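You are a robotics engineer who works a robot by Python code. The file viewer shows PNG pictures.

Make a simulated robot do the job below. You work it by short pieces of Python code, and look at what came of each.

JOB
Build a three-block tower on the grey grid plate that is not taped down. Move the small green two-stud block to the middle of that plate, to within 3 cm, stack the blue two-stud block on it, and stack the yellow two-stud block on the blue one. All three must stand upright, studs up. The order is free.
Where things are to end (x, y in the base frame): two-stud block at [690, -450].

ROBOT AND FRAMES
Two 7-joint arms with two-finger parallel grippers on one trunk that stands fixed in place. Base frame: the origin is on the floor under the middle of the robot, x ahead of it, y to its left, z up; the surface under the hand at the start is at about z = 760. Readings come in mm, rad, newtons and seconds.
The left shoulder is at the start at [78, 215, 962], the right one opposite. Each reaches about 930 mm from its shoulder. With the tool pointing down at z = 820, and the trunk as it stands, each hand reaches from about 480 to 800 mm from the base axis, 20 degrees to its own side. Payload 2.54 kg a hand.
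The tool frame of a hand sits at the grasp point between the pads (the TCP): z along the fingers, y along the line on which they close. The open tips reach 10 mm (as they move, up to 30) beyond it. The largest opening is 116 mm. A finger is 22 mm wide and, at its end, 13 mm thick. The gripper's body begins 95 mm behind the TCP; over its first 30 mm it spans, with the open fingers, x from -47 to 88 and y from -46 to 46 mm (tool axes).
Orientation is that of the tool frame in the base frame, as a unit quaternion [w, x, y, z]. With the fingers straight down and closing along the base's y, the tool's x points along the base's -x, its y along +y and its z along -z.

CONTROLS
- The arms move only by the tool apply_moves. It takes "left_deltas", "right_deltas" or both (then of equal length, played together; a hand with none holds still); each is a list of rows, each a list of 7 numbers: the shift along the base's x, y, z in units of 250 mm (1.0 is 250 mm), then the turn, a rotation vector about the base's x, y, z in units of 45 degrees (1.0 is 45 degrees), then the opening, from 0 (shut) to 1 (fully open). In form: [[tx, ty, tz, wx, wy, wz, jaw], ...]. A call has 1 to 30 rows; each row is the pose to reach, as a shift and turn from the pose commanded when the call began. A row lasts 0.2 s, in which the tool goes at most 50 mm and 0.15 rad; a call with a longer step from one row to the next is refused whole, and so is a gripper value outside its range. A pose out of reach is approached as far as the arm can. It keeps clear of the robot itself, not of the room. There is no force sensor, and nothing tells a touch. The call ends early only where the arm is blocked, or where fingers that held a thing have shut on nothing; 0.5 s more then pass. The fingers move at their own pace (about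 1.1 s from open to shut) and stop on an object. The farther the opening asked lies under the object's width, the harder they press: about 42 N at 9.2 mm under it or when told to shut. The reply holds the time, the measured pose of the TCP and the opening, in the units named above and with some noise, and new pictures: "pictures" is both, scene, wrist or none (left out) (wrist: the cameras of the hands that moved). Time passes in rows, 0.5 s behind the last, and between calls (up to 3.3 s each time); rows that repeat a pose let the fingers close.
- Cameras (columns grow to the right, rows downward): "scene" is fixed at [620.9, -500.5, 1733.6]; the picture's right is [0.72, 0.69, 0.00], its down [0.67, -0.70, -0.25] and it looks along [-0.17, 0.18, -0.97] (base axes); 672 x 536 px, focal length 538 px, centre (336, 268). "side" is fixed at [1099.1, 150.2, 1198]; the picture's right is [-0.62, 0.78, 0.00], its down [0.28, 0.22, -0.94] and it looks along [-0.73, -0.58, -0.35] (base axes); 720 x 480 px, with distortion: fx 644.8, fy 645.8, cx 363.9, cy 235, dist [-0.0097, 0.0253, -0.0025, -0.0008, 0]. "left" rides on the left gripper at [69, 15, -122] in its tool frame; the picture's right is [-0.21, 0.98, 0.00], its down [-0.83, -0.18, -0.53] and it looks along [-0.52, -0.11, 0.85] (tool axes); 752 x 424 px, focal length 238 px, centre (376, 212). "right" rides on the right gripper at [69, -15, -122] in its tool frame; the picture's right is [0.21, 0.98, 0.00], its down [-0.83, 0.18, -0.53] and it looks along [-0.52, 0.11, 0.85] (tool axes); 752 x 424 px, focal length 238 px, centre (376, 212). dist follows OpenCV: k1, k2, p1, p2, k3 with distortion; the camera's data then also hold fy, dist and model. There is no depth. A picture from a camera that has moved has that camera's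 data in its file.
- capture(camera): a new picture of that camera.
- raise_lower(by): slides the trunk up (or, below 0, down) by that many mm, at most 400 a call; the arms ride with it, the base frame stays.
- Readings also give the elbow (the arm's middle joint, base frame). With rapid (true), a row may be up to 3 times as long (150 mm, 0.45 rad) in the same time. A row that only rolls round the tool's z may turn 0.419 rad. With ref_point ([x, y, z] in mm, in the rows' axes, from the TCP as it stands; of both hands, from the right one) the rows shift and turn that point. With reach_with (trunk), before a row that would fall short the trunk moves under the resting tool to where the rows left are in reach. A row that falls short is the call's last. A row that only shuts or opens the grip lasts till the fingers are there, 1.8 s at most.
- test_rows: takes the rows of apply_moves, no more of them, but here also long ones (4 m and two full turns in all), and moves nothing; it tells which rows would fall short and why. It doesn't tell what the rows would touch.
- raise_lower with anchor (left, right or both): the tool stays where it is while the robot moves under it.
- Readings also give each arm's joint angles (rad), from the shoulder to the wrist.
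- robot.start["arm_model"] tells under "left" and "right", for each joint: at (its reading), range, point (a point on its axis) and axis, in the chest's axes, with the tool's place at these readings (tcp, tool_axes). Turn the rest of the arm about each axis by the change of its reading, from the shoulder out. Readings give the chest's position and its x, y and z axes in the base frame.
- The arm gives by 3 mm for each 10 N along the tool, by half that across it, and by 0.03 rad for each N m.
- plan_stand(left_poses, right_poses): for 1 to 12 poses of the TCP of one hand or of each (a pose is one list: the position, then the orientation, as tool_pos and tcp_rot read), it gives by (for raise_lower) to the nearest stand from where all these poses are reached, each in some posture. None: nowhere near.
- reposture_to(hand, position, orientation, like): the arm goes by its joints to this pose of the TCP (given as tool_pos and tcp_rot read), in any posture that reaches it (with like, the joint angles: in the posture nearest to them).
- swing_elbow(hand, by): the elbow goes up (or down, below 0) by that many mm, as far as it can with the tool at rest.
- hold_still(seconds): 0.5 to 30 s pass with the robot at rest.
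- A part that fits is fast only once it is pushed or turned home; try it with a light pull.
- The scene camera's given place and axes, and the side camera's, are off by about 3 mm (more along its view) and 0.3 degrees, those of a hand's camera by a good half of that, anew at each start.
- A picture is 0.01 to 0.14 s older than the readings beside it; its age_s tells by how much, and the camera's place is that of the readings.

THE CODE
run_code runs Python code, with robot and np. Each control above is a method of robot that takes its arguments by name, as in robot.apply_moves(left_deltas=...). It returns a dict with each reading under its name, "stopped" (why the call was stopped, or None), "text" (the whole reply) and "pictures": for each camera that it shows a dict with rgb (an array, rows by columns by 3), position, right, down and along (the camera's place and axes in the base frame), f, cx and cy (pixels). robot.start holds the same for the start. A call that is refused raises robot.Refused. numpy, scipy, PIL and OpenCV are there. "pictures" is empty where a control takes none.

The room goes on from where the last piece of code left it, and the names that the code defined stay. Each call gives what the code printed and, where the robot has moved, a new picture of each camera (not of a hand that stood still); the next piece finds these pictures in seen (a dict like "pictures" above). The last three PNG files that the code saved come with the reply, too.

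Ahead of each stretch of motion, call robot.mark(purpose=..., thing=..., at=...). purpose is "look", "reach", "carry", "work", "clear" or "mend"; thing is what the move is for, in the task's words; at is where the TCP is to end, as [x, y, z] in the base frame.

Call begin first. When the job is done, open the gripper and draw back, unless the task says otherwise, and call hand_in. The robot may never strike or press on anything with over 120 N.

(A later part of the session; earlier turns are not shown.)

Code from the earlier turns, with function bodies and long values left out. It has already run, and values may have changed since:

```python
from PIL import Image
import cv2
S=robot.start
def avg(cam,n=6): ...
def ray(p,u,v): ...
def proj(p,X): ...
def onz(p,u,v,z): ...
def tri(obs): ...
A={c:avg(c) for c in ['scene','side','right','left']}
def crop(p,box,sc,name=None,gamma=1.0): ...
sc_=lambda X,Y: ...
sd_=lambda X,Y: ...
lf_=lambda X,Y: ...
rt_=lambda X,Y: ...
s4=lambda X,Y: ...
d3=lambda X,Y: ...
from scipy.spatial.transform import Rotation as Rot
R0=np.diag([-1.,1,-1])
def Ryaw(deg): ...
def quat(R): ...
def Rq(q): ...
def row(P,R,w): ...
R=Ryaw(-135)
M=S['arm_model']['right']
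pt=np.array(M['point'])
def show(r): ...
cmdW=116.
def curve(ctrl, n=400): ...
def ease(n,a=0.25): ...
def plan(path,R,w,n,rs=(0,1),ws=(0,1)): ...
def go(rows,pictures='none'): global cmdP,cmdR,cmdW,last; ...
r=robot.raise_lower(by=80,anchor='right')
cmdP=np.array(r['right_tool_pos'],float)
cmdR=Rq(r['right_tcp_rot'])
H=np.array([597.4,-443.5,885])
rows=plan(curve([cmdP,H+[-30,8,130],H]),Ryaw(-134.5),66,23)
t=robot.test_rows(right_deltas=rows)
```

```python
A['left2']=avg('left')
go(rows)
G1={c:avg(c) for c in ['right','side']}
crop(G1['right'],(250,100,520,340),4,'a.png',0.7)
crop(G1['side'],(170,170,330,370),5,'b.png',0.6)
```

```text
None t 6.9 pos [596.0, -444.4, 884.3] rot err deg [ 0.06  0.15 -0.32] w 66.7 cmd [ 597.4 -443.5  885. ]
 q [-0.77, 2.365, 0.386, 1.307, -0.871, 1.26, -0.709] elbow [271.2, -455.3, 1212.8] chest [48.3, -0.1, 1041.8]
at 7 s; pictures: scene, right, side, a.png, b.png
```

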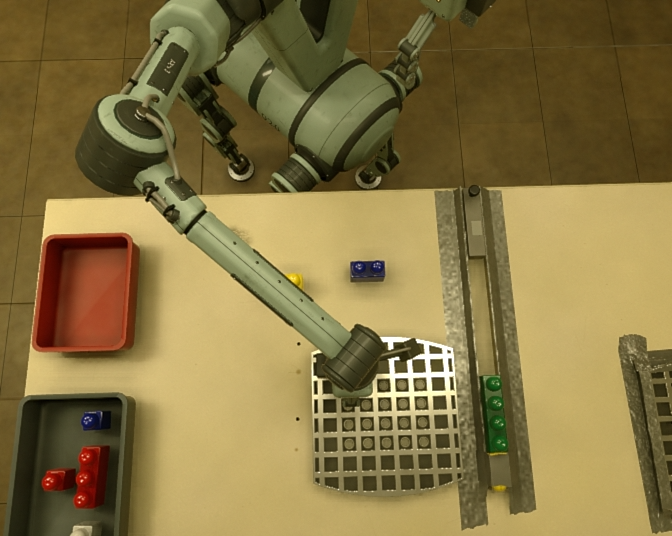

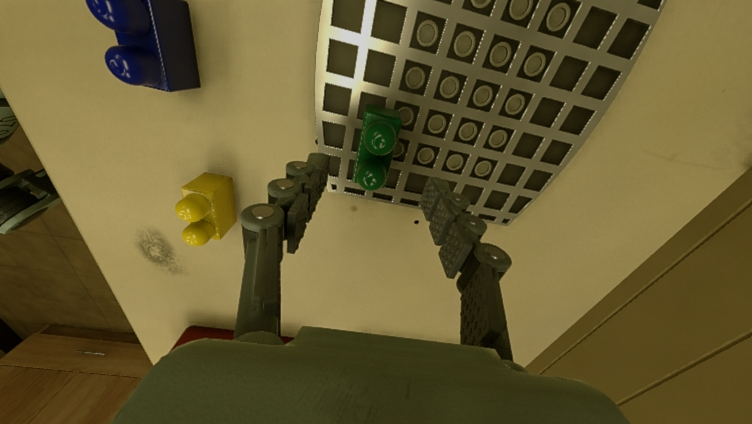

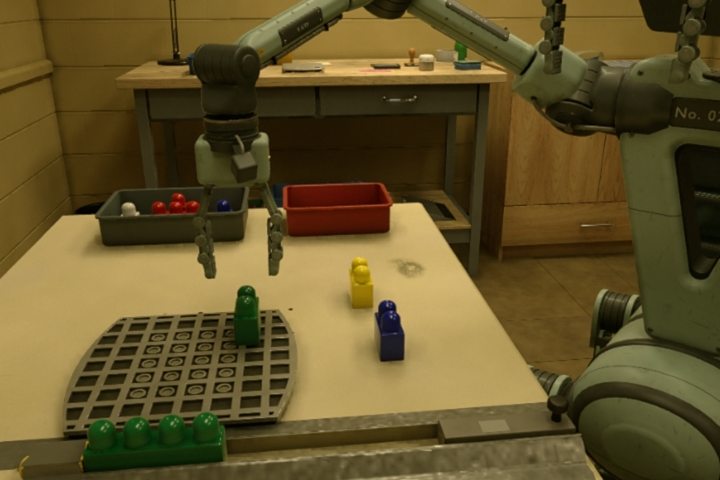

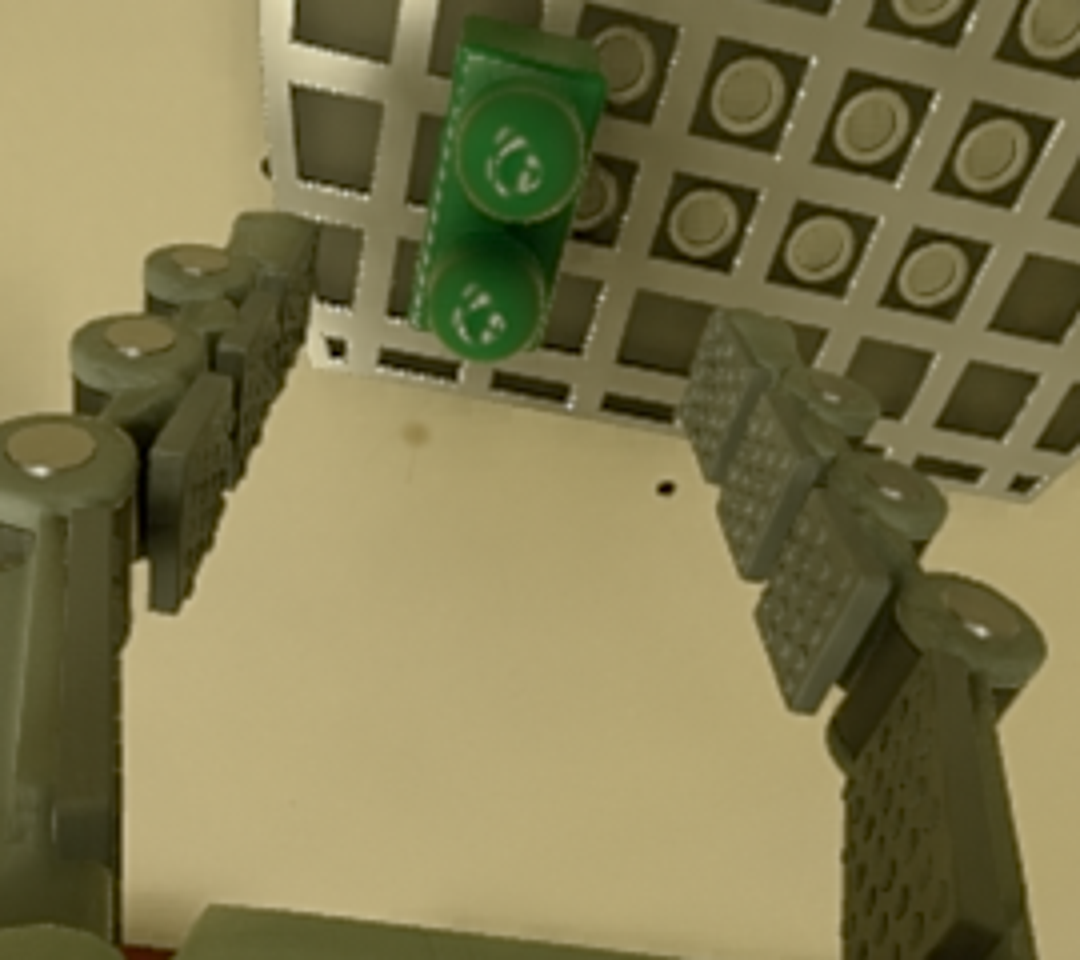

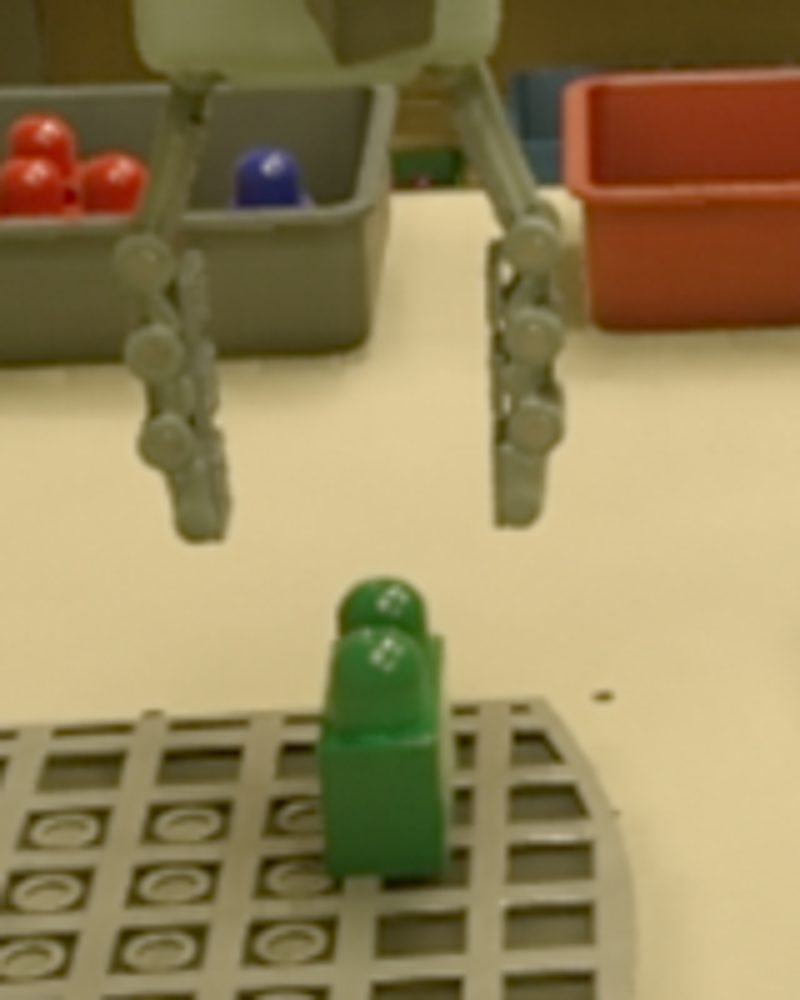

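```python
from scipy.optimize import least_squares
from scipy import ndimage as ndi
dims=np.array([63,31,39,13,13,32.]) # L W H r hs pitch
def sdf(Q,d):
    L,W,Hh,r,hs,pi=d; rr=0.8
    q=np.abs(Q-[0,0,Hh/2])-[L/2-rr,W/2-rr,Hh/2-rr]
    b=np.linalg.norm(np.maximum(q,0),axis=-1)+np.minimum(q.max(-1),0)-rr
    x=np.abs(Q[...,0])-pi/2; z=Q[...,2]-np.clip(Q[...,2],Hh-5,Hh+hs)
    return np.minimum(b,np.sqrt(x*x+Q[...,1]**2+z*z)-r)
def bR(b):
    R=Rot.from_euler('z',b[3],degrees=True).as_matrix()
    if len(b)>4: R=R@Rot.from_euler('xy',b[4:6],degrees=True).as_matrix()
    return R
def raysdf(o,D,b,d):
    R=bR(b); ol=(o-b[:3])@R; Dl=D@R
    t0=((np.array([0,0,30])-ol)*Dl).sum(1)
    for span,n in ((60,41),(3,13),(0.5,11)):
        T=t0[:,None]+np.linspace(-span,span,n); s=sdf(ol+T[...,None]*Dl[:,None],d); i=s.argmin(1); t0=T[np.arange(len(T)),i]
    return s.min(1)
def camrays(p,uv):
    fy=p.get('fy',p['f']); uv=np.array(uv,float)
    if 'dist' in p:
        K=np.array([[p['f'],0,p['cx']],[0,fy,p['cy']],[0,0,1]]); xy=cv2.undistortPoints(uv[:,None],K,np.array(p['dist']))[:,0]
    else: xy=(uv-[p['cx'],p['cy']])/[p['f'],fy]
    d=np.c_[xy,np.ones(len(xy))]; return d/np.linalg.norm(d,axis=1)[:,None]
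def camR(p):
    U,_,V=np.linalg.svd(np.stack([p['right'],p['down'],p['along']],1)); return U@V
def corr(p,c):
    R=camR(p); q=dict(p); q['position']=p['position']+R@c[:3]; R=R@Rot.from_rotvec(np.radians(c[3:])).as_matrix()
    q['right'],q['down'],q['along']=R.T; return q
def score(rgb,col):
    a=np.asarray(rgb,float)+3;r,g,b=a[...,0],a[...,1],a[...,2]
    if col=='G': return (g-r)/(g+r)-0.09
    if col=='B': return b/(r+g)*2-0.80
    if col=='Y': return 0.33-b/(r+g)*2
def silh(p,b,d,box,sc):
    u=box[0]+(np.arange((box[2]-box[0])*sc)+.5)/sc; v=box[1]+(np.arange((box[3]-box[1])*sc)+.5)/sc
    U,V=np.meshgrid(u,v); D=camrays(p,np.c_[U.ravel(),V.ravel()])@camR(p).T
    return raysdf(p['position'],D,np.array(b,float),d).reshape(U.shape)
def bbox(p,b,d,m=8):
    c=np.array([[x*d[0]/2,y*d[1]/2,z] for x in(-1,1) for y in(-1,1) for z in(0,66)])@bR(b).T+b[:3]
    uv=proj(p,c);h,w=p['rgb'].shape[:2]
    return (int(max(0,uv[:,0].min()-m)),int(max(0,uv[:,1].min()-m)),int(min(w,uv[:,0].max()+m)),int(min(h,uv[:,1].max()+m)))
def edges(p,col,b,d,tol=7,step=4):
    box=bbox(p,b,d,12); a=np.asarray(p['rgb'],np.float32)[box[1]:box[3],box[0]:box[2]]
    k=4;a=np.clip(cv2.resize(a,None,fx=k,fy=k,interpolation=cv2.INTER_CUBIC),0,255)
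    m=ndi.binary_fill_holes(ndi.binary_closing((score(a,col)>0)&(a.min(-1)<200),iterations=2))
    lab,n=ndi.label(m); sz=np.bincount(lab.ravel());sz[0]=0; m=sz[lab]>max(300,0.1*sz.max())
    cs,_=cv2.findContours(m.astype(np.uint8),cv2.RETR_EXTERNAL,cv2.CHAIN_APPROX_NONE)
    c=np.vstack([x[::step,0] for x in cs]).astype(float)
    ms=ndi.gaussian_filter(m.astype(float),4);gy,gx=np.gradient(ms)
    N=-np.c_[ndi.map_coordinates(gx,c.T[::-1],order=1),ndi.map_coordinates(gy,c.T[::-1],order=1)];N/=np.linalg.norm(N,axis=1)[:,None]+1e-9
    T=np.arange(-8,8.1,0.5);Q=c[:,None]+T[None,:,None]*N[:,None]
    pr=np.stack([ndi.map_coordinates(a[...,i],[Q[...,1],Q[...,0]],order=1,mode='nearest') for i in range(3)],-1)
    g=ndi.gaussian_filter1d(np.linalg.norm(np.gradient(pr,axis=1),axis=-1),2,axis=1); i=g.argmax(1)
    ok=(i>0)&(i<len(T)-1)
    c=c+T[i][:,None]*N; uv=((c+.5)/k+box[:2])[ok]
    h,w=p['rgb'].shape[:2]; uv=uv[(uv[:,0]>3)&(uv[:,1]>3)&(uv[:,0]<w-3)&(uv[:,1]<h-3)]
    s=raysdf(p['position'],camrays(p,uv)@camR(p).T,np.array(b,float),d)
    return uv[np.abs(s)<tol]
from PIL import ImageDraw
def overlay(p,bs,d,box,sc,uv=None,gamma=0.65):
    im=crop(p,box,sc,None,gamma);dr=ImageDraw.Draw(im)
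    for b in bs:
        b=np.array(b,float)
        c=np.array([[x*d[0]/2,y*d[1]/2,z] for x in(-1,1) for y in(-1,1) for z in(0,d[2])])@bR(b).T+b[:3]
        q=(proj(p,c)-box[:2])*sc
        for i in range(8):
            for j in (1,2,4):
                if not i&j: dr.line([*q[i],*q[i|j]],fill=(255,0,255))
        for sx in(-1,1):
            C=np.array([sx*d[5]/2,0,d[2]+d[4]])@bR(b).T+b[:3];v=C-p['position'];v/=np.linalg.norm(v);e1=np.cross(v,[1,0,0]);e1/=np.linalg.norm(e1);e2=np.cross(v,e1)
            t=np.linspace(0,2*np.pi,40)[:,None];q=(proj(p,C+d[3]*(np.cos(t)*e1+np.sin(t)*e2))-box[:2])*sc
            dr.line([tuple(x) for x in q],fill=(255,0,255))
    if uv is not None:
        for x,y in (uv-box[:2])*sc: dr.ellipse([x-1,y-1,x+1,y+1],fill=(0,255,255))
    return im
def sheet(ims,name,W=1500):
    x=y=h=0;pos=[]
    for im in ims:
        if x+im.width>W: x=0;y+=h;h=0
        pos.append((x,y));x+=im.width;h=max(h,im.height)
    o=Image.new('RGB',(W,y+h))
    for im,q in zip(ims,pos):o.paste(im,q)
    o.save(name)
B={'G':np.array([597.4,-443.5,770,45.5]),'B':np.array([495.4,-285,757.5,45.7]),'Y':np.array([402.8,-406,757.5,45.3])}
OBS=[]
for cam,p,cols in [('scene',A['scene'],'GBY'),('side',A['side'],'GBY'),('right',A['right'],'GBY'),('right',G1['right'],'GBY'),('left',A['left'],'Y'),('left',A['left2'],'BY')]:
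    for c in cols:
        uv=edges(p,c,B[c],dims); OBS.append((cam,p,c,uv,camrays(p,uv)))
CAMS=['scene','side','right','left']; CC={c:np.zeros(6) for c in CAMS}
def bundle(OBS,B,extra=None):
    names=list(B)
    x0=np.r_[dims,np.concatenate([CC[c] for c in CAMS]),np.concatenate([B[n][:4] for n in names])]
    def un(x): return x[:6],{c:x[6+6*i:12+6*i] for i,c in enumerate(CAMS)},{n:x[30+4*i:34+4*i] for i,n in enumerate(names)}
    cache={}
    def f(x):
        d,cc,bb=un(x);res=[]
        for k,(cam,p,n,uv,D) in enumerate(OBS):
            key=(k,d.tobytes(),cc[cam].tobytes(),bb[n].tobytes())
            if key not in cache:
                q=corr(p,cc[cam]); mmpx=np.linalg.norm(bb[n][:3]-q['position'])/p['f']
                s=raysdf(q['position'],D@camR(q).T,bb[n],d)/mmpx/0.4
                cache[key]=np.sign(s)*np.sqrt(np.log1p(s*s))*np.sqrt(25/len(s))
            res.append(cache[key])
        for c in CAMS: res.append(cc[c]/(np.array([2,2,4,.2,.2,.2])*(1 if c in('scene','side') else .6)))
        res.append([(bb['B'][2]-bb['Y'][2])/0.1])
        if extra: res.append(extra(d,cc,bb))
        return np.concatenate(res)
    def J(x):
        f0=f(x);return np.stack([(f(x+np.eye(len(x))[i]*.02)-f0)/.02 for i in range(len(x))],1)
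    s=least_squares(f,x0,jac=J,max_nfev=25); print('cost',s.cost); return un(s.x)
import time;t=time.time()
dims,CC,B=bundle(OBS,B);print(time.time()-t,dims,CC,B,sep='\n')
sheet([overlay(corr(p,CC[cam]),[B[n]],dims,bbox(p,B[n],dims,4),5 if p is not G1['right'] else 4,uv) for cam,p,n,uv,D in OBS],'a.png')
```

```text
cost 178.70599888952734
2.9856600761413574
[61.68 29.86 39.73 12.27 11.16 31.9 ]
{'scene': array([-2.58,  3.44, -3.83,  0.41,  0.29,  0.23]), 'side': array([-3.11,  2.63, -0.83,  0.09,  0.46, -0.01]), 'right': array([-0.35,  1.12,  0.79, -0.09,  0.11,  0.06]), 'left': array([-0.01,  0.81,  1.69, -0.08,  0.06,  0.02])}
{'G': array([ 597.64, -440.5 ,  769.63,   45.24]), 'B': array([ 495.17, -282.18,  756.79,   44.57]), 'Y': array([ 403.17, -402.57,  756.77,   44.72])}
at 7 s; pictures: a.png
```

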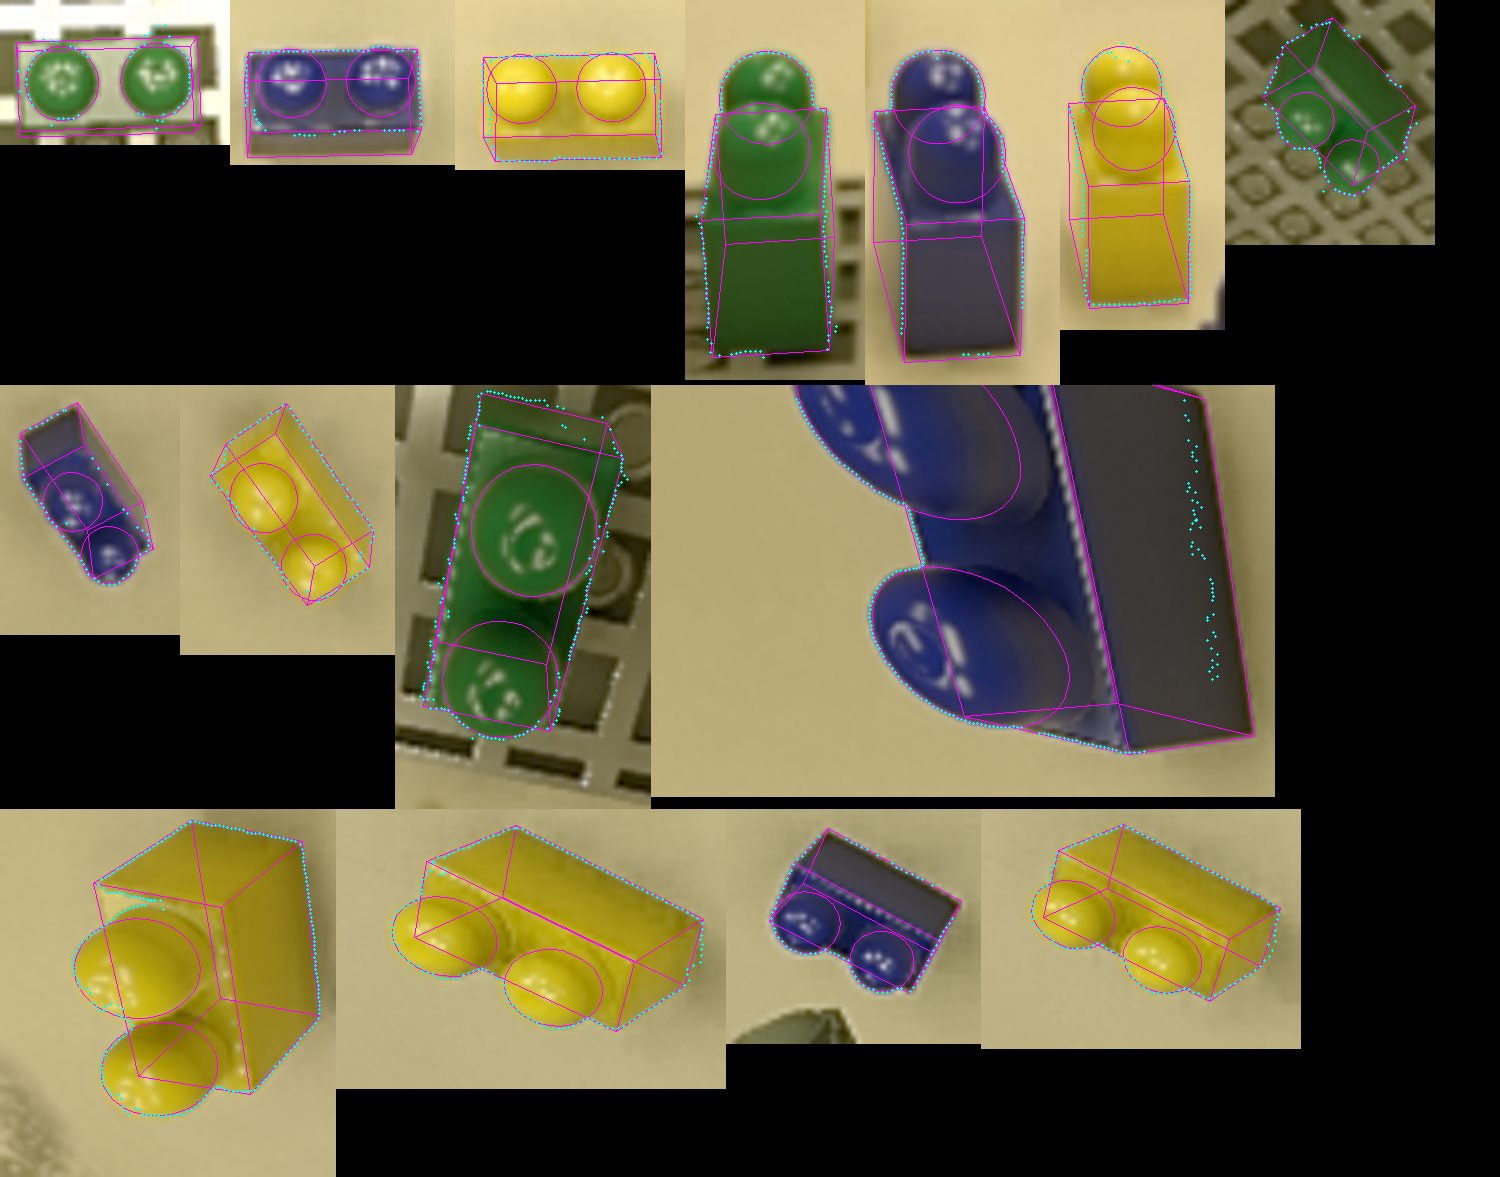

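```python
def reading(n=5):
    rs=[robot.capture(camera='side') for i in range(n)]
    return rs
r=robot.capture(camera='right');print(r.keys(), r['text'])
pr=corr(G1['right'],CC['right']);ps=corr(G1['side'],CC['side'])
Pt=np.array(last['right_tool_pos']);Rt=Rq(last['right_tcp_rot'])
for a,b in [((318,218),(497,527)),((722,310),(224,542))]:
    X,e=tri([(pr,250+a[0]/4,100+a[1]/4),(ps,170+b[0]/5,170+b[1]/5)]);print((X-Pt)@Rt,e)
print((G1['right']['position']-Pt)@Rt, camR(G1['right']).T@Rt)
print((A['right']['position']-np.array(S['right_tool_pos']))@Rq(S['right_tcp_rot']))
for i in range(4): print(robot.capture(camera='right')['pictures']['right']['position'])
print((B['G'][:3]-Pt)@Rt)
```

```text
dict_keys(['stopped', 'text', 'taken', 'pictures']) taken
[ 12.68 -33.93  26.75] [0.2, 0.2]
[11.17 35.29 27.64] [0.5, 0.5]
[  69.99  -15.87 -123.33] [[ 0.22  0.98 -0.  ]
 [-0.83  0.18 -0.53]
 [-0.52  0.12  0.85]]
[  69.54  -14.51 -123.31]
[ 634.4 -383.7 1007.6]
[ 634.4 -383.7 1007.6]
[ 634.4 -383.7 1007.6]
[ 634.4 -383.7 1007.6]
[  4.04  -1.28 114.67]
at 7 s; pictures: none, as the robot has not moved
```

```python
T=np.array([598.2,-440.6,808.5])
robot.mark(purpose='reach',thing='small green two-stud block',at=T.tolist())
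rows=plan(curve([cmdP,T+[0,0,50],T]),Ryaw(-134.6),56,6)
rows.append(rows[-1][:6]+[0.0])
go(rows)
G2={c:avg(c) for c in ['right','side']}; G2['r']=last
def fitone(pics,col,b0,fix=(),prior=(5,5,2,3,1,1),tol=4):
    b=np.r_[b0,0,0][:6].astype(float); b00=b.copy()
    for it in range(2):
        ob=[]
        for cam in pics:
            if cam=='r': continue
            q=corr(pics[cam],CC[cam]);uv=edges(q,col,b,dims,tol=tol if it==0 else 1.8)
            if len(uv)>5: ob.append((q,uv,camrays(q,uv)@camR(q).T))
        def f(x):
            res=[]
            for q,uv,D in ob:
                s=raysdf(q['position'],D,x,dims)/(np.linalg.norm(x[:3]-q['position'])/q['f'])/.4
                res.append(np.sign(s)*np.sqrt(np.log1p(s*s))*np.sqrt(40/len(s)))
            return np.concatenate(res+[(x-b00)/prior])
        J=lambda x:np.stack([(f(x+np.eye(6)[i]*.02)-f(x-np.eye(6)[i]*.02))/.04 for i in range(6)],1)
        b=least_squares(f,b,jac=J,max_nfev=30).x
    return b,[overlay(q,[b],dims,bbox(q,b,dims,14),5,uv) for q,uv,D in ob]
def inhand(b,r):
    Pt=np.array(r['right_tool_pos']);Rt=Rq(r['right_tcp_rot'])
    return (b[:3]-Pt)@Rt, np.degrees(Rot.from_matrix(Rt.T@bR(b)@np.diag([1,-1,-1])).as_rotvec())
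b,ims=fitone(G2,'G',B['G']);print(b,inhand(b,last));sheet(ims,'a.png')
```

```text
rows 6 max step 16.4 0.0
None t 9.1 pos [597.7, -439.6, 809.6] rot err deg [ 0.02  0.26 -0.22] w 31.2 cmd [ 598.2 -440.6  808.5]
 q [-0.899, 2.361, 0.377, 1.333, -0.888, 1.112, -0.689] elbow [289.6, -456.8, 1186.6] chest [48.2, -0.2, 1041.8]
[ 598.2  -440.56  769.66   45.53   -1.51   -1.31] (array([-0.21,  1.17, 39.94]), array([-1.7 ,  1.49, -0.33]))
at 9 s; pictures: scene, right, side, a.png
```

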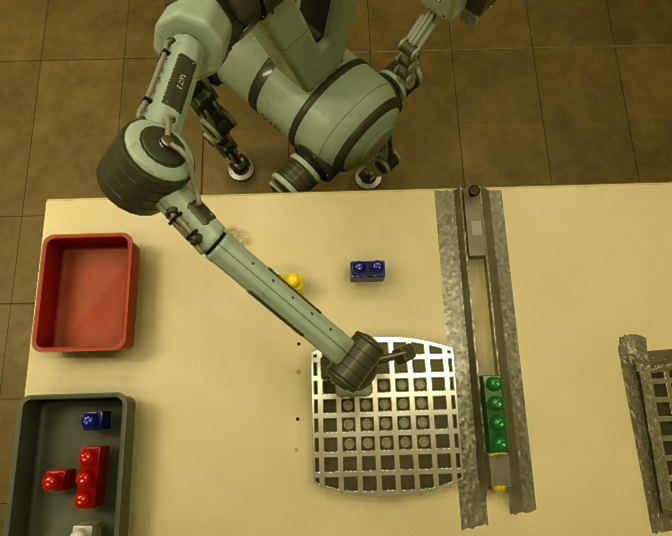

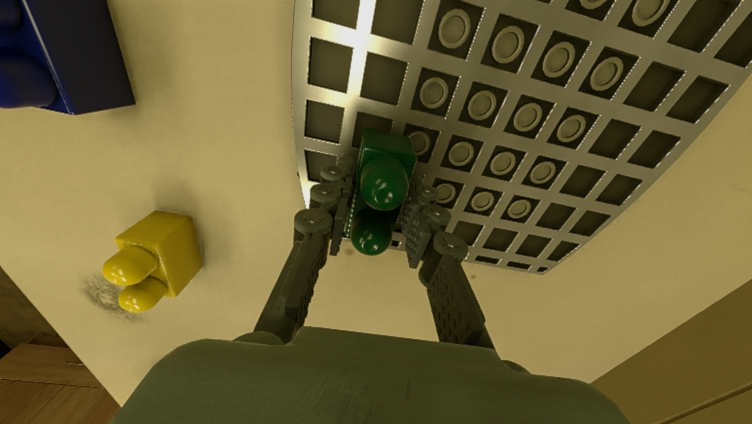

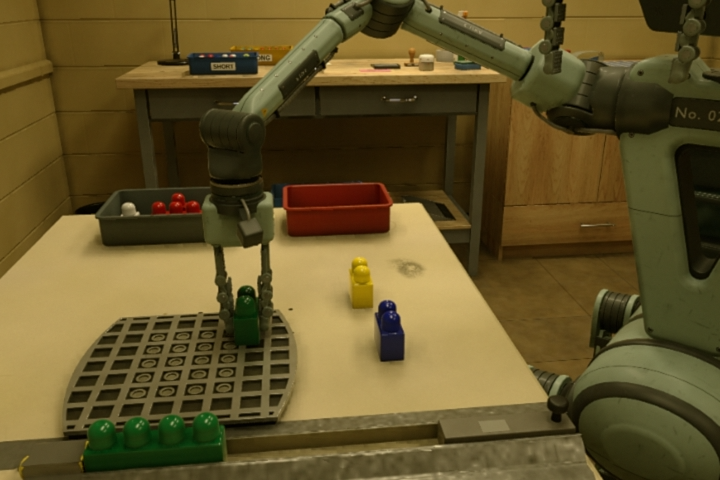

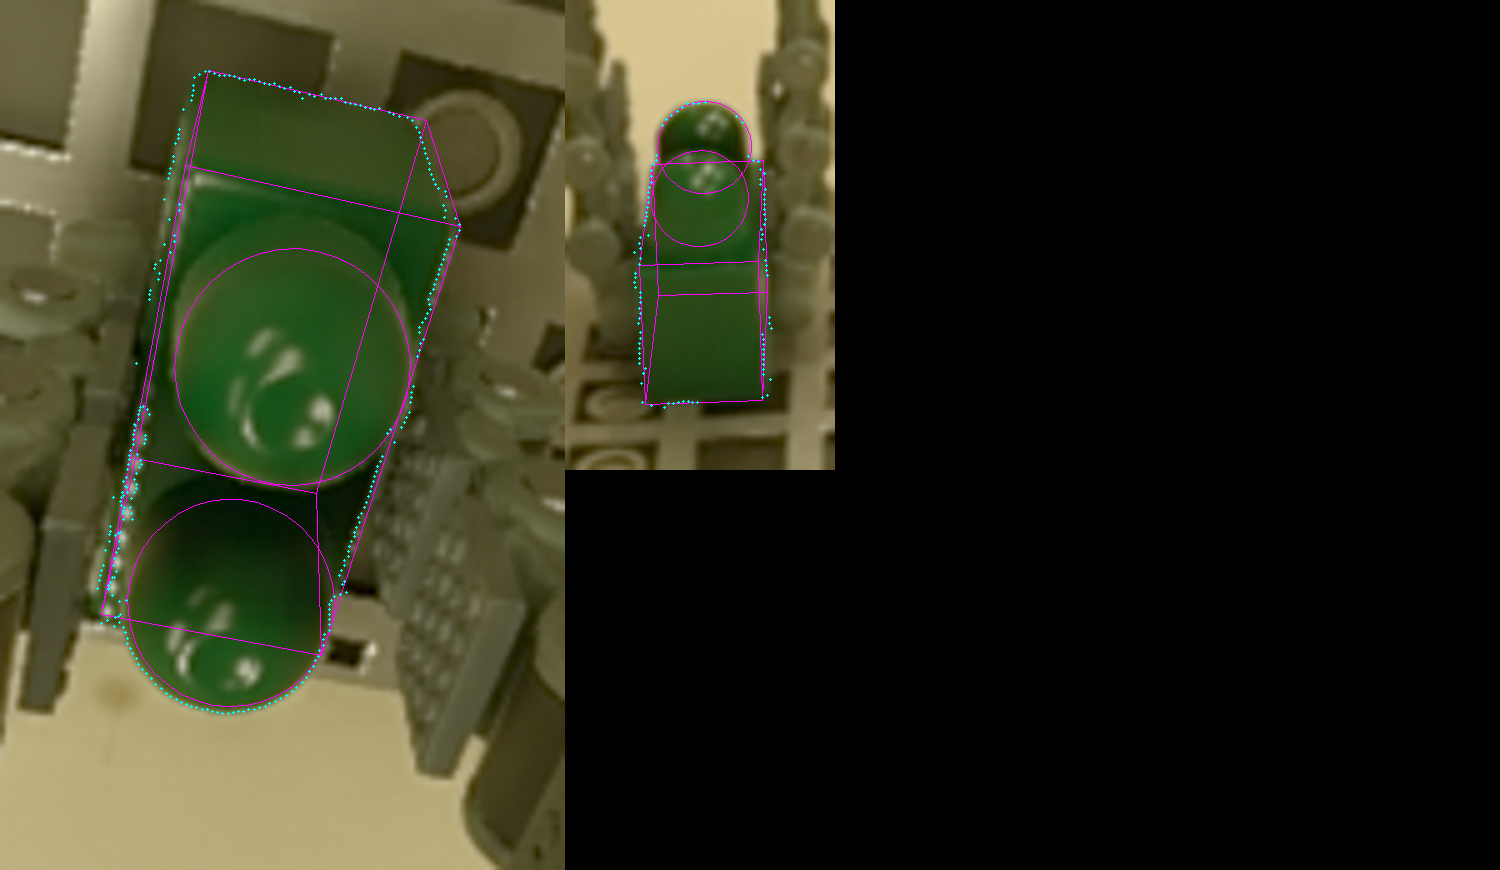

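```python
T=np.array([690,-449.5,808.8])
robot.mark(purpose='carry',thing='small green two-stud block',at=T.tolist())
rows=plan(curve([cmdP,cmdP+[0,0,25],cmdP+[0,0,30],T+[0,0,30],T+[0,0,25],T]),Ryaw(-134.8),0,10)
go(rows)
G3={c:avg(c) for c in ['right','side']}; G3['r']=last
b,ims=fitone(G3,'G',[690,-449.5,769.6,45],prior=(5,5,2,3,.3,.3));print(b,inhand(b,last));sheet(ims,'a.png')
```

```text
rows 10 max step 16.3 0.0
None t 11.2 pos [684.7, -447.8, 825.0] rot err deg [ 0.28 -0.38  0.08] w 31.2 cmd [ 690.  -449.5  808.8]
 q [-1.162, 2.557, 0.476, 0.81, -0.695, 1.272, -0.901] elbow [358.8, -400.3, 1142.2] chest [48.1, -0.2, 1042.1]
[ 686.27 -450.74  776.16   47.27   -0.29   -0.07] (array([-1.38,  3.13, 48.84]), array([-0.21, -0.39, -1.99]))
at 11 s; pictures: scene, right, side, a.png
```

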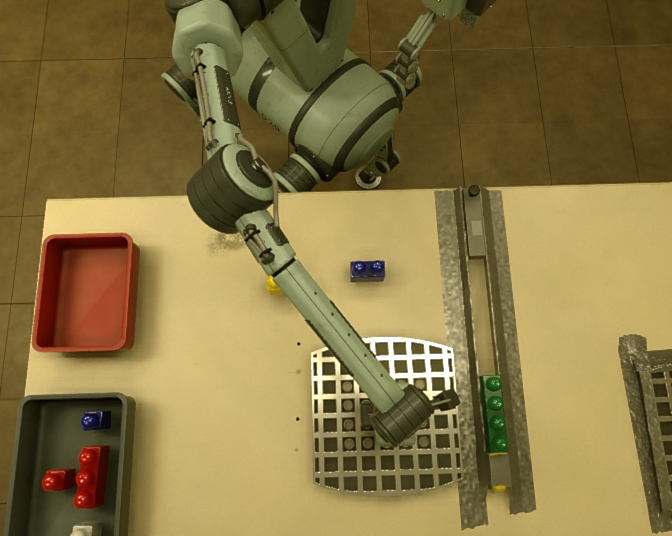

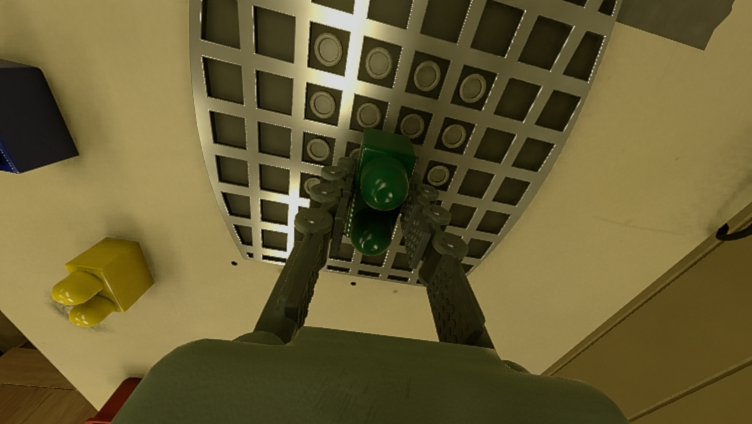

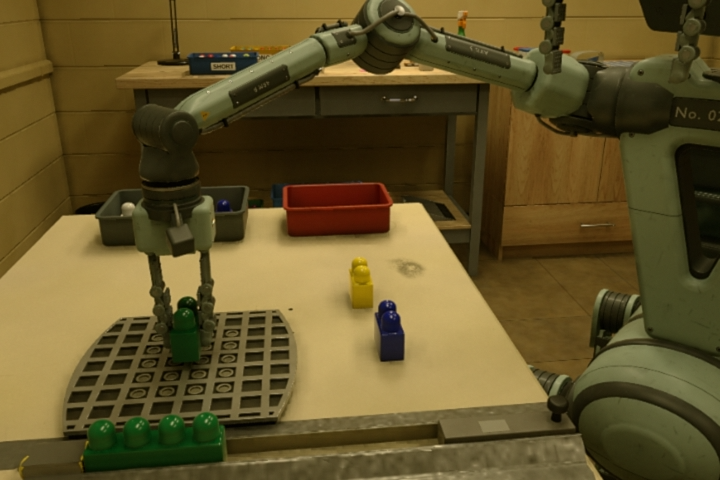

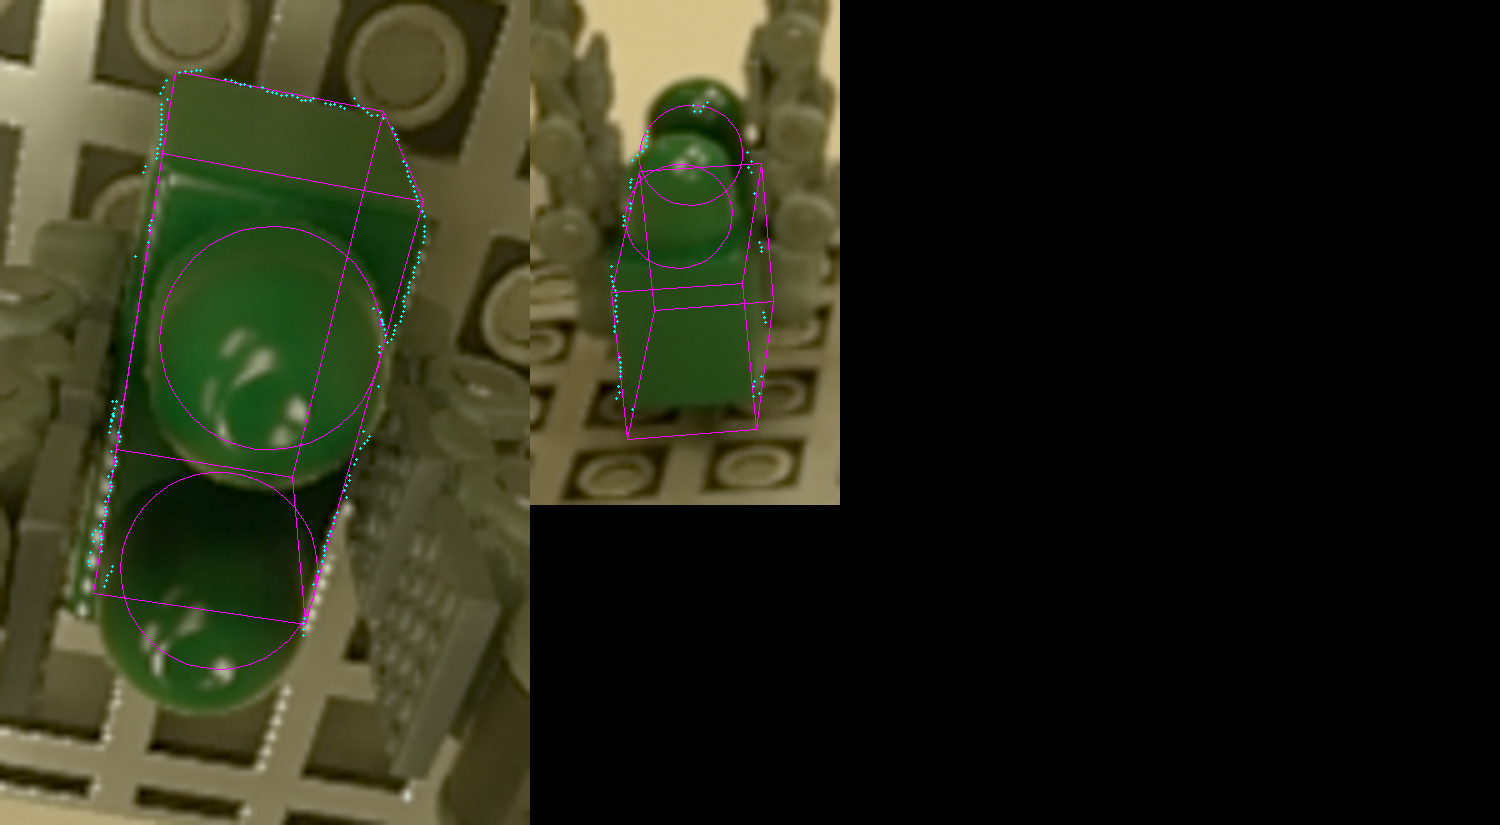

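```python
print(last['text'])
ax=np.array(M['axis']);q0=np.array(M['at']);rg=np.array(M['range'])
def fk(q,chest):
    R=np.eye(3);t=np.zeros(3)
    for i in range(7):
        if i==3: el=R@pt[3]+t
        Ri=Rot.from_rotvec(ax[i]/np.linalg.norm(ax[i])*(q[i]-q0[i])).as_matrix()
        t=t+R@(pt[i]-Ri@pt[i]);R=R@Ri
    return R@M['tcp']+t+chest,R@np.array(M['tool_axes']).T,el+chest
ch=np.array(last['chest position']);qn=np.array(last['right_joint angles'])
print(fk(qn,ch))
def ik(P,R,ez,q):
    def f(q):
        p,r,e=fk(q,ch);return np.r_[p-P,300*Rot.from_matrix(r@R.T).as_rotvec(),.3*(e[2]-ez)]
    s=least_squares(f,q);return s.x,s.cost
for P in ([690,-450,809],[690,-450,849],[690,-450,930],[495,-282,796],[403,-403,796]):
    q=qn
    for ez in (1140,1120,1100,1080,1060,1040):
        q,c=ik(np.array(P),Ryaw(-135),ez,q);print(P,ez,q,round(c,2),fk(q,ch)[2],np.minimum(q-rg[:,0],rg[:,1]-q).min().round(2))
```

```text
time: 11.2
left_tool_pos: [399.8, -71.3, 1125.3]
left_tcp_rot: [0.0, 0.0, 1.0, 0.0]
left_width: 115.9
left_joint angles: [2.304, 0.166, -1.515, 1.485, -0.853, 1.778, -1.723]
left_elbow: [338.2, 253.3, 1275.4]
right_tool_pos: [684.7, -447.8, 825.0]
right_tcp_rot: [-0.001, 0.923, 0.385, 0.004]
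right_width: 31.2
right_joint angles: [-1.162, 2.557, 0.476, 0.81, -0.695, 1.272, -0.901]
right_elbow: [358.8, -400.3, 1142.2]
right hand out of reach, approached as far as the arm can: row 8 (row 8: joint 1, 2 at its end (1 is at the shoulder); short by 4.0 mm and 0.0 rad)
right joints allow a turn about the tool's z of: [3.84, -2.094]
trunk travel left (down, up): [-279.0, 10.0]
chest position: [48.1, -0.2, 1042.1]
chest axes: [[1.0, 0.0, 0.0002], [0.0, 1.0, 0.0], [-0.0002, 0.0, 1.0]]
(array([ 685.43, -448.6 ,  825.09]), array([[ 0.7 ,  0.71,  0.01],
       [ 0.71, -0.7 ,  0.  ],
       [ 0.01,  0.  , -1.  ]]), array([ 357.63, -400.69, 1143.77]))
[690, -450, 809] 1140 [-1.19  2.63  0.32  0.76 -0.52  1.23 -0.96] 0.0 [ 370.41 -382.07 1140.  ] -0.06
[690, -450, 809] 1120 [-1.25  2.53  0.64  0.76 -0.83  1.31 -0.87] 0.0 [ 360.82 -407.24 1120.  ] -0.1
[690, -450, 809] 1100 [-1.32  2.47  0.9   0.76 -1.06  1.38 -0.82] 0.0 [ 355.28 -421.83 1100.  ] -0.17
[690, -450, 809] 1080 [-1.4   2.43  1.14  0.76 -1.25  1.45 -0.79] 0.0 [ 351.92 -430.76 1080.  ] -0.25
[690, -450, 809] 1060 [-1.49  2.41  1.37  0.76 -1.43  1.52 -0.77] 0.0 [ 350.14 -435.53 1060.  ] -0.34
[690, -450, 809] 1040 [-1.58  2.4   1.6   0.76 -1.6   1.58 -0.77] 0.0 [ 349.74 -436.74 1040.  ] -0.43
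[690, -450, 849] 1140 [-1.18  2.54  0.6   0.75 -0.8   1.36 -0.88] 0.0 [ 357.39 -403.05 1140.  ] -0.03
[690, -450, 849] 1120 [-1.25  2.48  0.86  0.75 -1.03  1.43 -0.83] 0.0 [ 352.84 -418.49 1120.  ] -0.1
[690, -450, 849] 1100 [-1.33  2.44  1.11  0.75 -1.22  1.5  -0.79] 0.0 [ 350.55 -428.03 1100.  ] -0.18
[690, -450, 849] 1080 [-1.42  2.41  1.34  0.75 -1.4   1.57 -0.78] 0.0 [ 349.89 -433.3  1080.  ] -0.26
[690, -450, 849] 1060 [-1.51  2.41  1.58  0.75 -1.58  1.64 -0.77] 0.0 [ 350.64 -434.92 1060.  ] -0.35
[690, -450, 849] 1040 [-1.6   2.42  1.81  0.75 -1.75  1.71 -0.78] 0.0 [ 352.74 -433.01 1040.  ] -0.44
[690, -450, 930] 1140 [-1.19  2.5   1.    0.65 -1.13  1.62 -0.85] 0.0 [ 352.77 -409.74 1140.  ] -0.04
[690, -450, 930] 1120 [-1.28  2.47  1.28  0.65 -1.35  1.69 -0.83] 0.0 [ 354.08 -416.79 1120.  ] -0.12
[690, -450, 930] 1100 [-1.36  2.46  1.55  0.65 -1.56  1.76 -0.82] 0.0 [ 357.13 -419.32 1100.  ] -0.21
[690, -450, 930] 1080 [-1.45  2.47  1.82  0.65 -1.78  1.84 -0.82] 0.0 [ 361.84 -417.51 1080.  ] -0.3
[690, -450, 930] 1060 [-1.54  2.5   2.11  0.65 -2.01  1.91 -0.85] 0.0 [ 368.43 -410.81 1060.  ] -0.39
[690, -450, 930] 1040 [-1.63  2.56  2.43  0.65 -2.31  1.99 -0.91] 0.0 [ 377.66 -397.23 1040.  ] -0.48
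[495, -282, 796] 1140 [-1.    2.15  0.83  1.94 -1.37  1.23  0.02] 0.0 [ 257.31 -500.12 1140.  ] 0.15
[495, -282, 796] 1120 [-1.1   2.11  0.95  1.94 -1.42  1.3   0.03] 0.0 [ 255.63 -507.25 1120.  ] 0.05
[495, -282, 796] 1100 [-1.2   2.08  1.09  1.94 -1.46  1.36  0.04] 0.0 [ 254.23 -512.7  1100.  ] -0.05
[495, -282, 796] 1080 [-1.32  2.05  1.23  1.94 -1.5   1.42  0.04] 0.0 [ 253.07 -516.57 1080.  ] -0.17
[495, -282, 796] 1060 [-1.45  2.04  1.39  1.94 -1.55  1.48  0.05] 0.0 [ 252.16 -518.94 1060.  ] -0.3
[495, -282, 796] 1040 [-1.58  2.03  1.55  1.94 -1.59  1.55  0.05] 0.0 [ 251.48 -519.85 1040.  ] -0.43
[403, -403, 796] 1140 [-0.17  1.87 -0.04  2.11 -1.42  1.24 -0.25] 0.0 [ 115.67 -549.69 1140.  ] 0.4
[403, -403, 796] 1120 [-0.17  1.81 -0.01  2.11 -1.46  1.3  -0.24] 0.0 [ 111.73 -555.31 1120.  ] 0.4
[403, -403, 796] 1100 [-0.17  1.75  0.04  2.11 -1.49  1.36 -0.24] 0.0 [ 108.58 -559.58 1100.  ] 0.4
[403, -403, 796] 1080 [-0.2   1.69  0.1   2.11 -1.53  1.42 -0.23] 0.0 [ 106.18 -562.55 1080.  ] 0.4
[403, -403, 796] 1060 [-0.32  1.63  0.25  2.11 -1.56  1.48 -0.23] 0.0 [ 104.5  -564.28 1060.  ] 0.4
[403, -403, 796] 1040 [-1.82  1.59  1.79  2.11 -1.59  1.55 -0.23] 0.0 [ 103.51 -564.81 1040.  ] -0.67
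at 11 s; pictures: none, as the robot has not moved
```

```python
print(np.array(rows)[7:,:3]*250+[598.2,-440.6,808.5])
cmdP=np.array(last['right_tool_pos'],float)
cmdR=Ryaw(-134.8)
R=cmdR
print(robot.test_rows(right_deltas=[[0,0,0,0,0,0,0]])['text'])
for dx in (1,2,4,8): print(dx,robot.test_rows(right_deltas=[[dx/250,0,0,0,0,0,0]])['text'])
for x in (677,679,682,685):
    W=[[x,-448,820],[x,-448,808],[x,-448,880],[495,-282,880],[495,-282,796],[495,-282,890],[x,-448,890],[x,-448,835],[x,-448,920],[403,-403,900],[403,-403,796],[403,-403,930],[x,-448,930],[x,-448,875],[x,-448,965]]
    print(x,robot.test_rows(right_deltas=[[float(a) for a in row(w,R,0)] for w in W])['text'])
print(onz(corr(A['scene'],CC['scene']),250+541/4,240+695/4,769))
```

```text
[[ 688.49 -449.35  821.65]
 [ 689.98 -449.5   812.06]
 [ 690.   -449.5   808.8 ]]
every row is in reach
1 every row is in reach
2 every row is in reach
4 every row is in reach
8 right hand would fall short: row 1 (row 1: joint 1, 2 at its end (1 is at the shoulder); short by 7.0 mm and 0.0 rad; another posture of the arm reaches the last pose; with reach_with the robot looks for a place from which the rows are in reach)
677 every row is in reach
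679 every row is in reach
682 every row is in reach
685 right hand would fall short: row 2 (row 2: joint 1, 2 at its end (1 is at the shoulder); short by 8.0 mm and 0.0 rad; another posture of the arm reaches the last pose; with reach_with the robot looks for a place from which the rows are in reach)
[ 689.14 -446.45  769.  ]
at 11 s; pictures: scene, side
```

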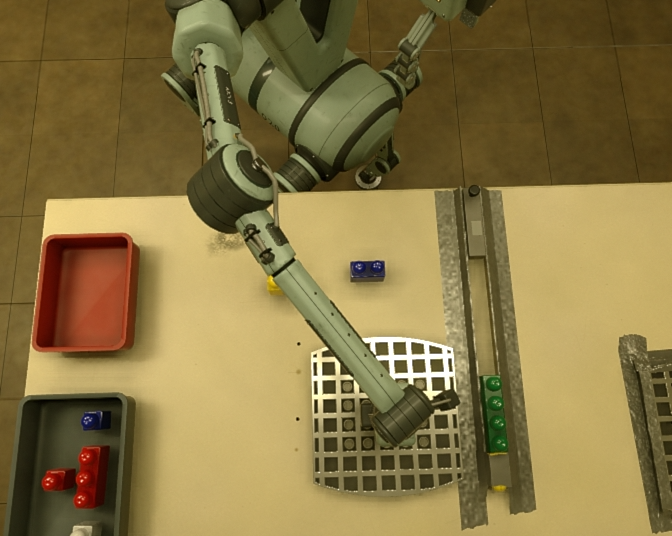

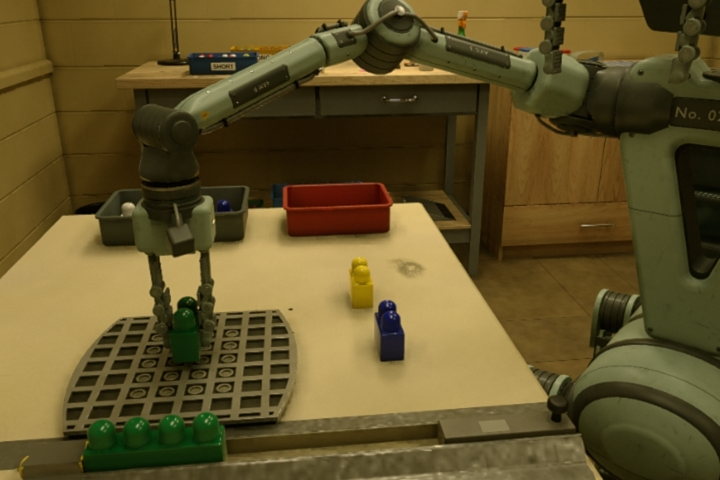

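```python
cmdR=Rq(last['right_tcp_rot'])
def go(rows,pictures='none'):
    global cmdP,cmdR,cmdW,last
    t=robot.test_rows(right_deltas=rows)['text']
    if 'every row' not in t: raise Exception(t)
    r=robot.apply_moves(right_deltas=rows,pictures=pictures)
    e=np.array(rows[-1]);cmdP=cmdP+e[:3]*250;cmdR=Rot.from_rotvec(e[3:6]*np.pi/4).as_matrix()@cmdR;cmdW=e[6]*116
    last=r;show(r)
    if r['stopped'] or 'reach' in r['text']: print(r['text'])
    return r
T=np.array([679,-447.5,809.0])
robot.mark(purpose='carry',thing='small green two-stud block',at=T.tolist())
go(plan(curve([cmdP,T+[0,0,10],T]),Ryaw(-134.8),0,4))
G3={c:avg(c) for c in ['right','side']}; G3['r']=last
b,ims=fitone(G3,'G',[679,-448,769.6,45],prior=(5,5,2,3,.3,.3));print(b,inhand(b,last));sheet(ims,'a.png')
```

```text
rows 4 max step 5.8 0.003
None t 12.3 pos [678.1, -447.1, 809.6] rot err deg [-0.19  0.17  0.19] w 31.2 cmd [ 679.  -447.5  809. ]
 q [-1.159, 2.545, 0.461, 0.864, -0.707, 1.232, -0.88] elbow [354.3, -402.1, 1142.1] chest [48.2, -0.2, 1042.1]
[ 679.11 -447.28  769.79   46.29   -0.45   -0.21] (array([ 0.76,  0.83, 39.81]), array([-0.43,  0.47, -0.9 ]))
at 12 s; pictures: scene, right, side, a.png
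```

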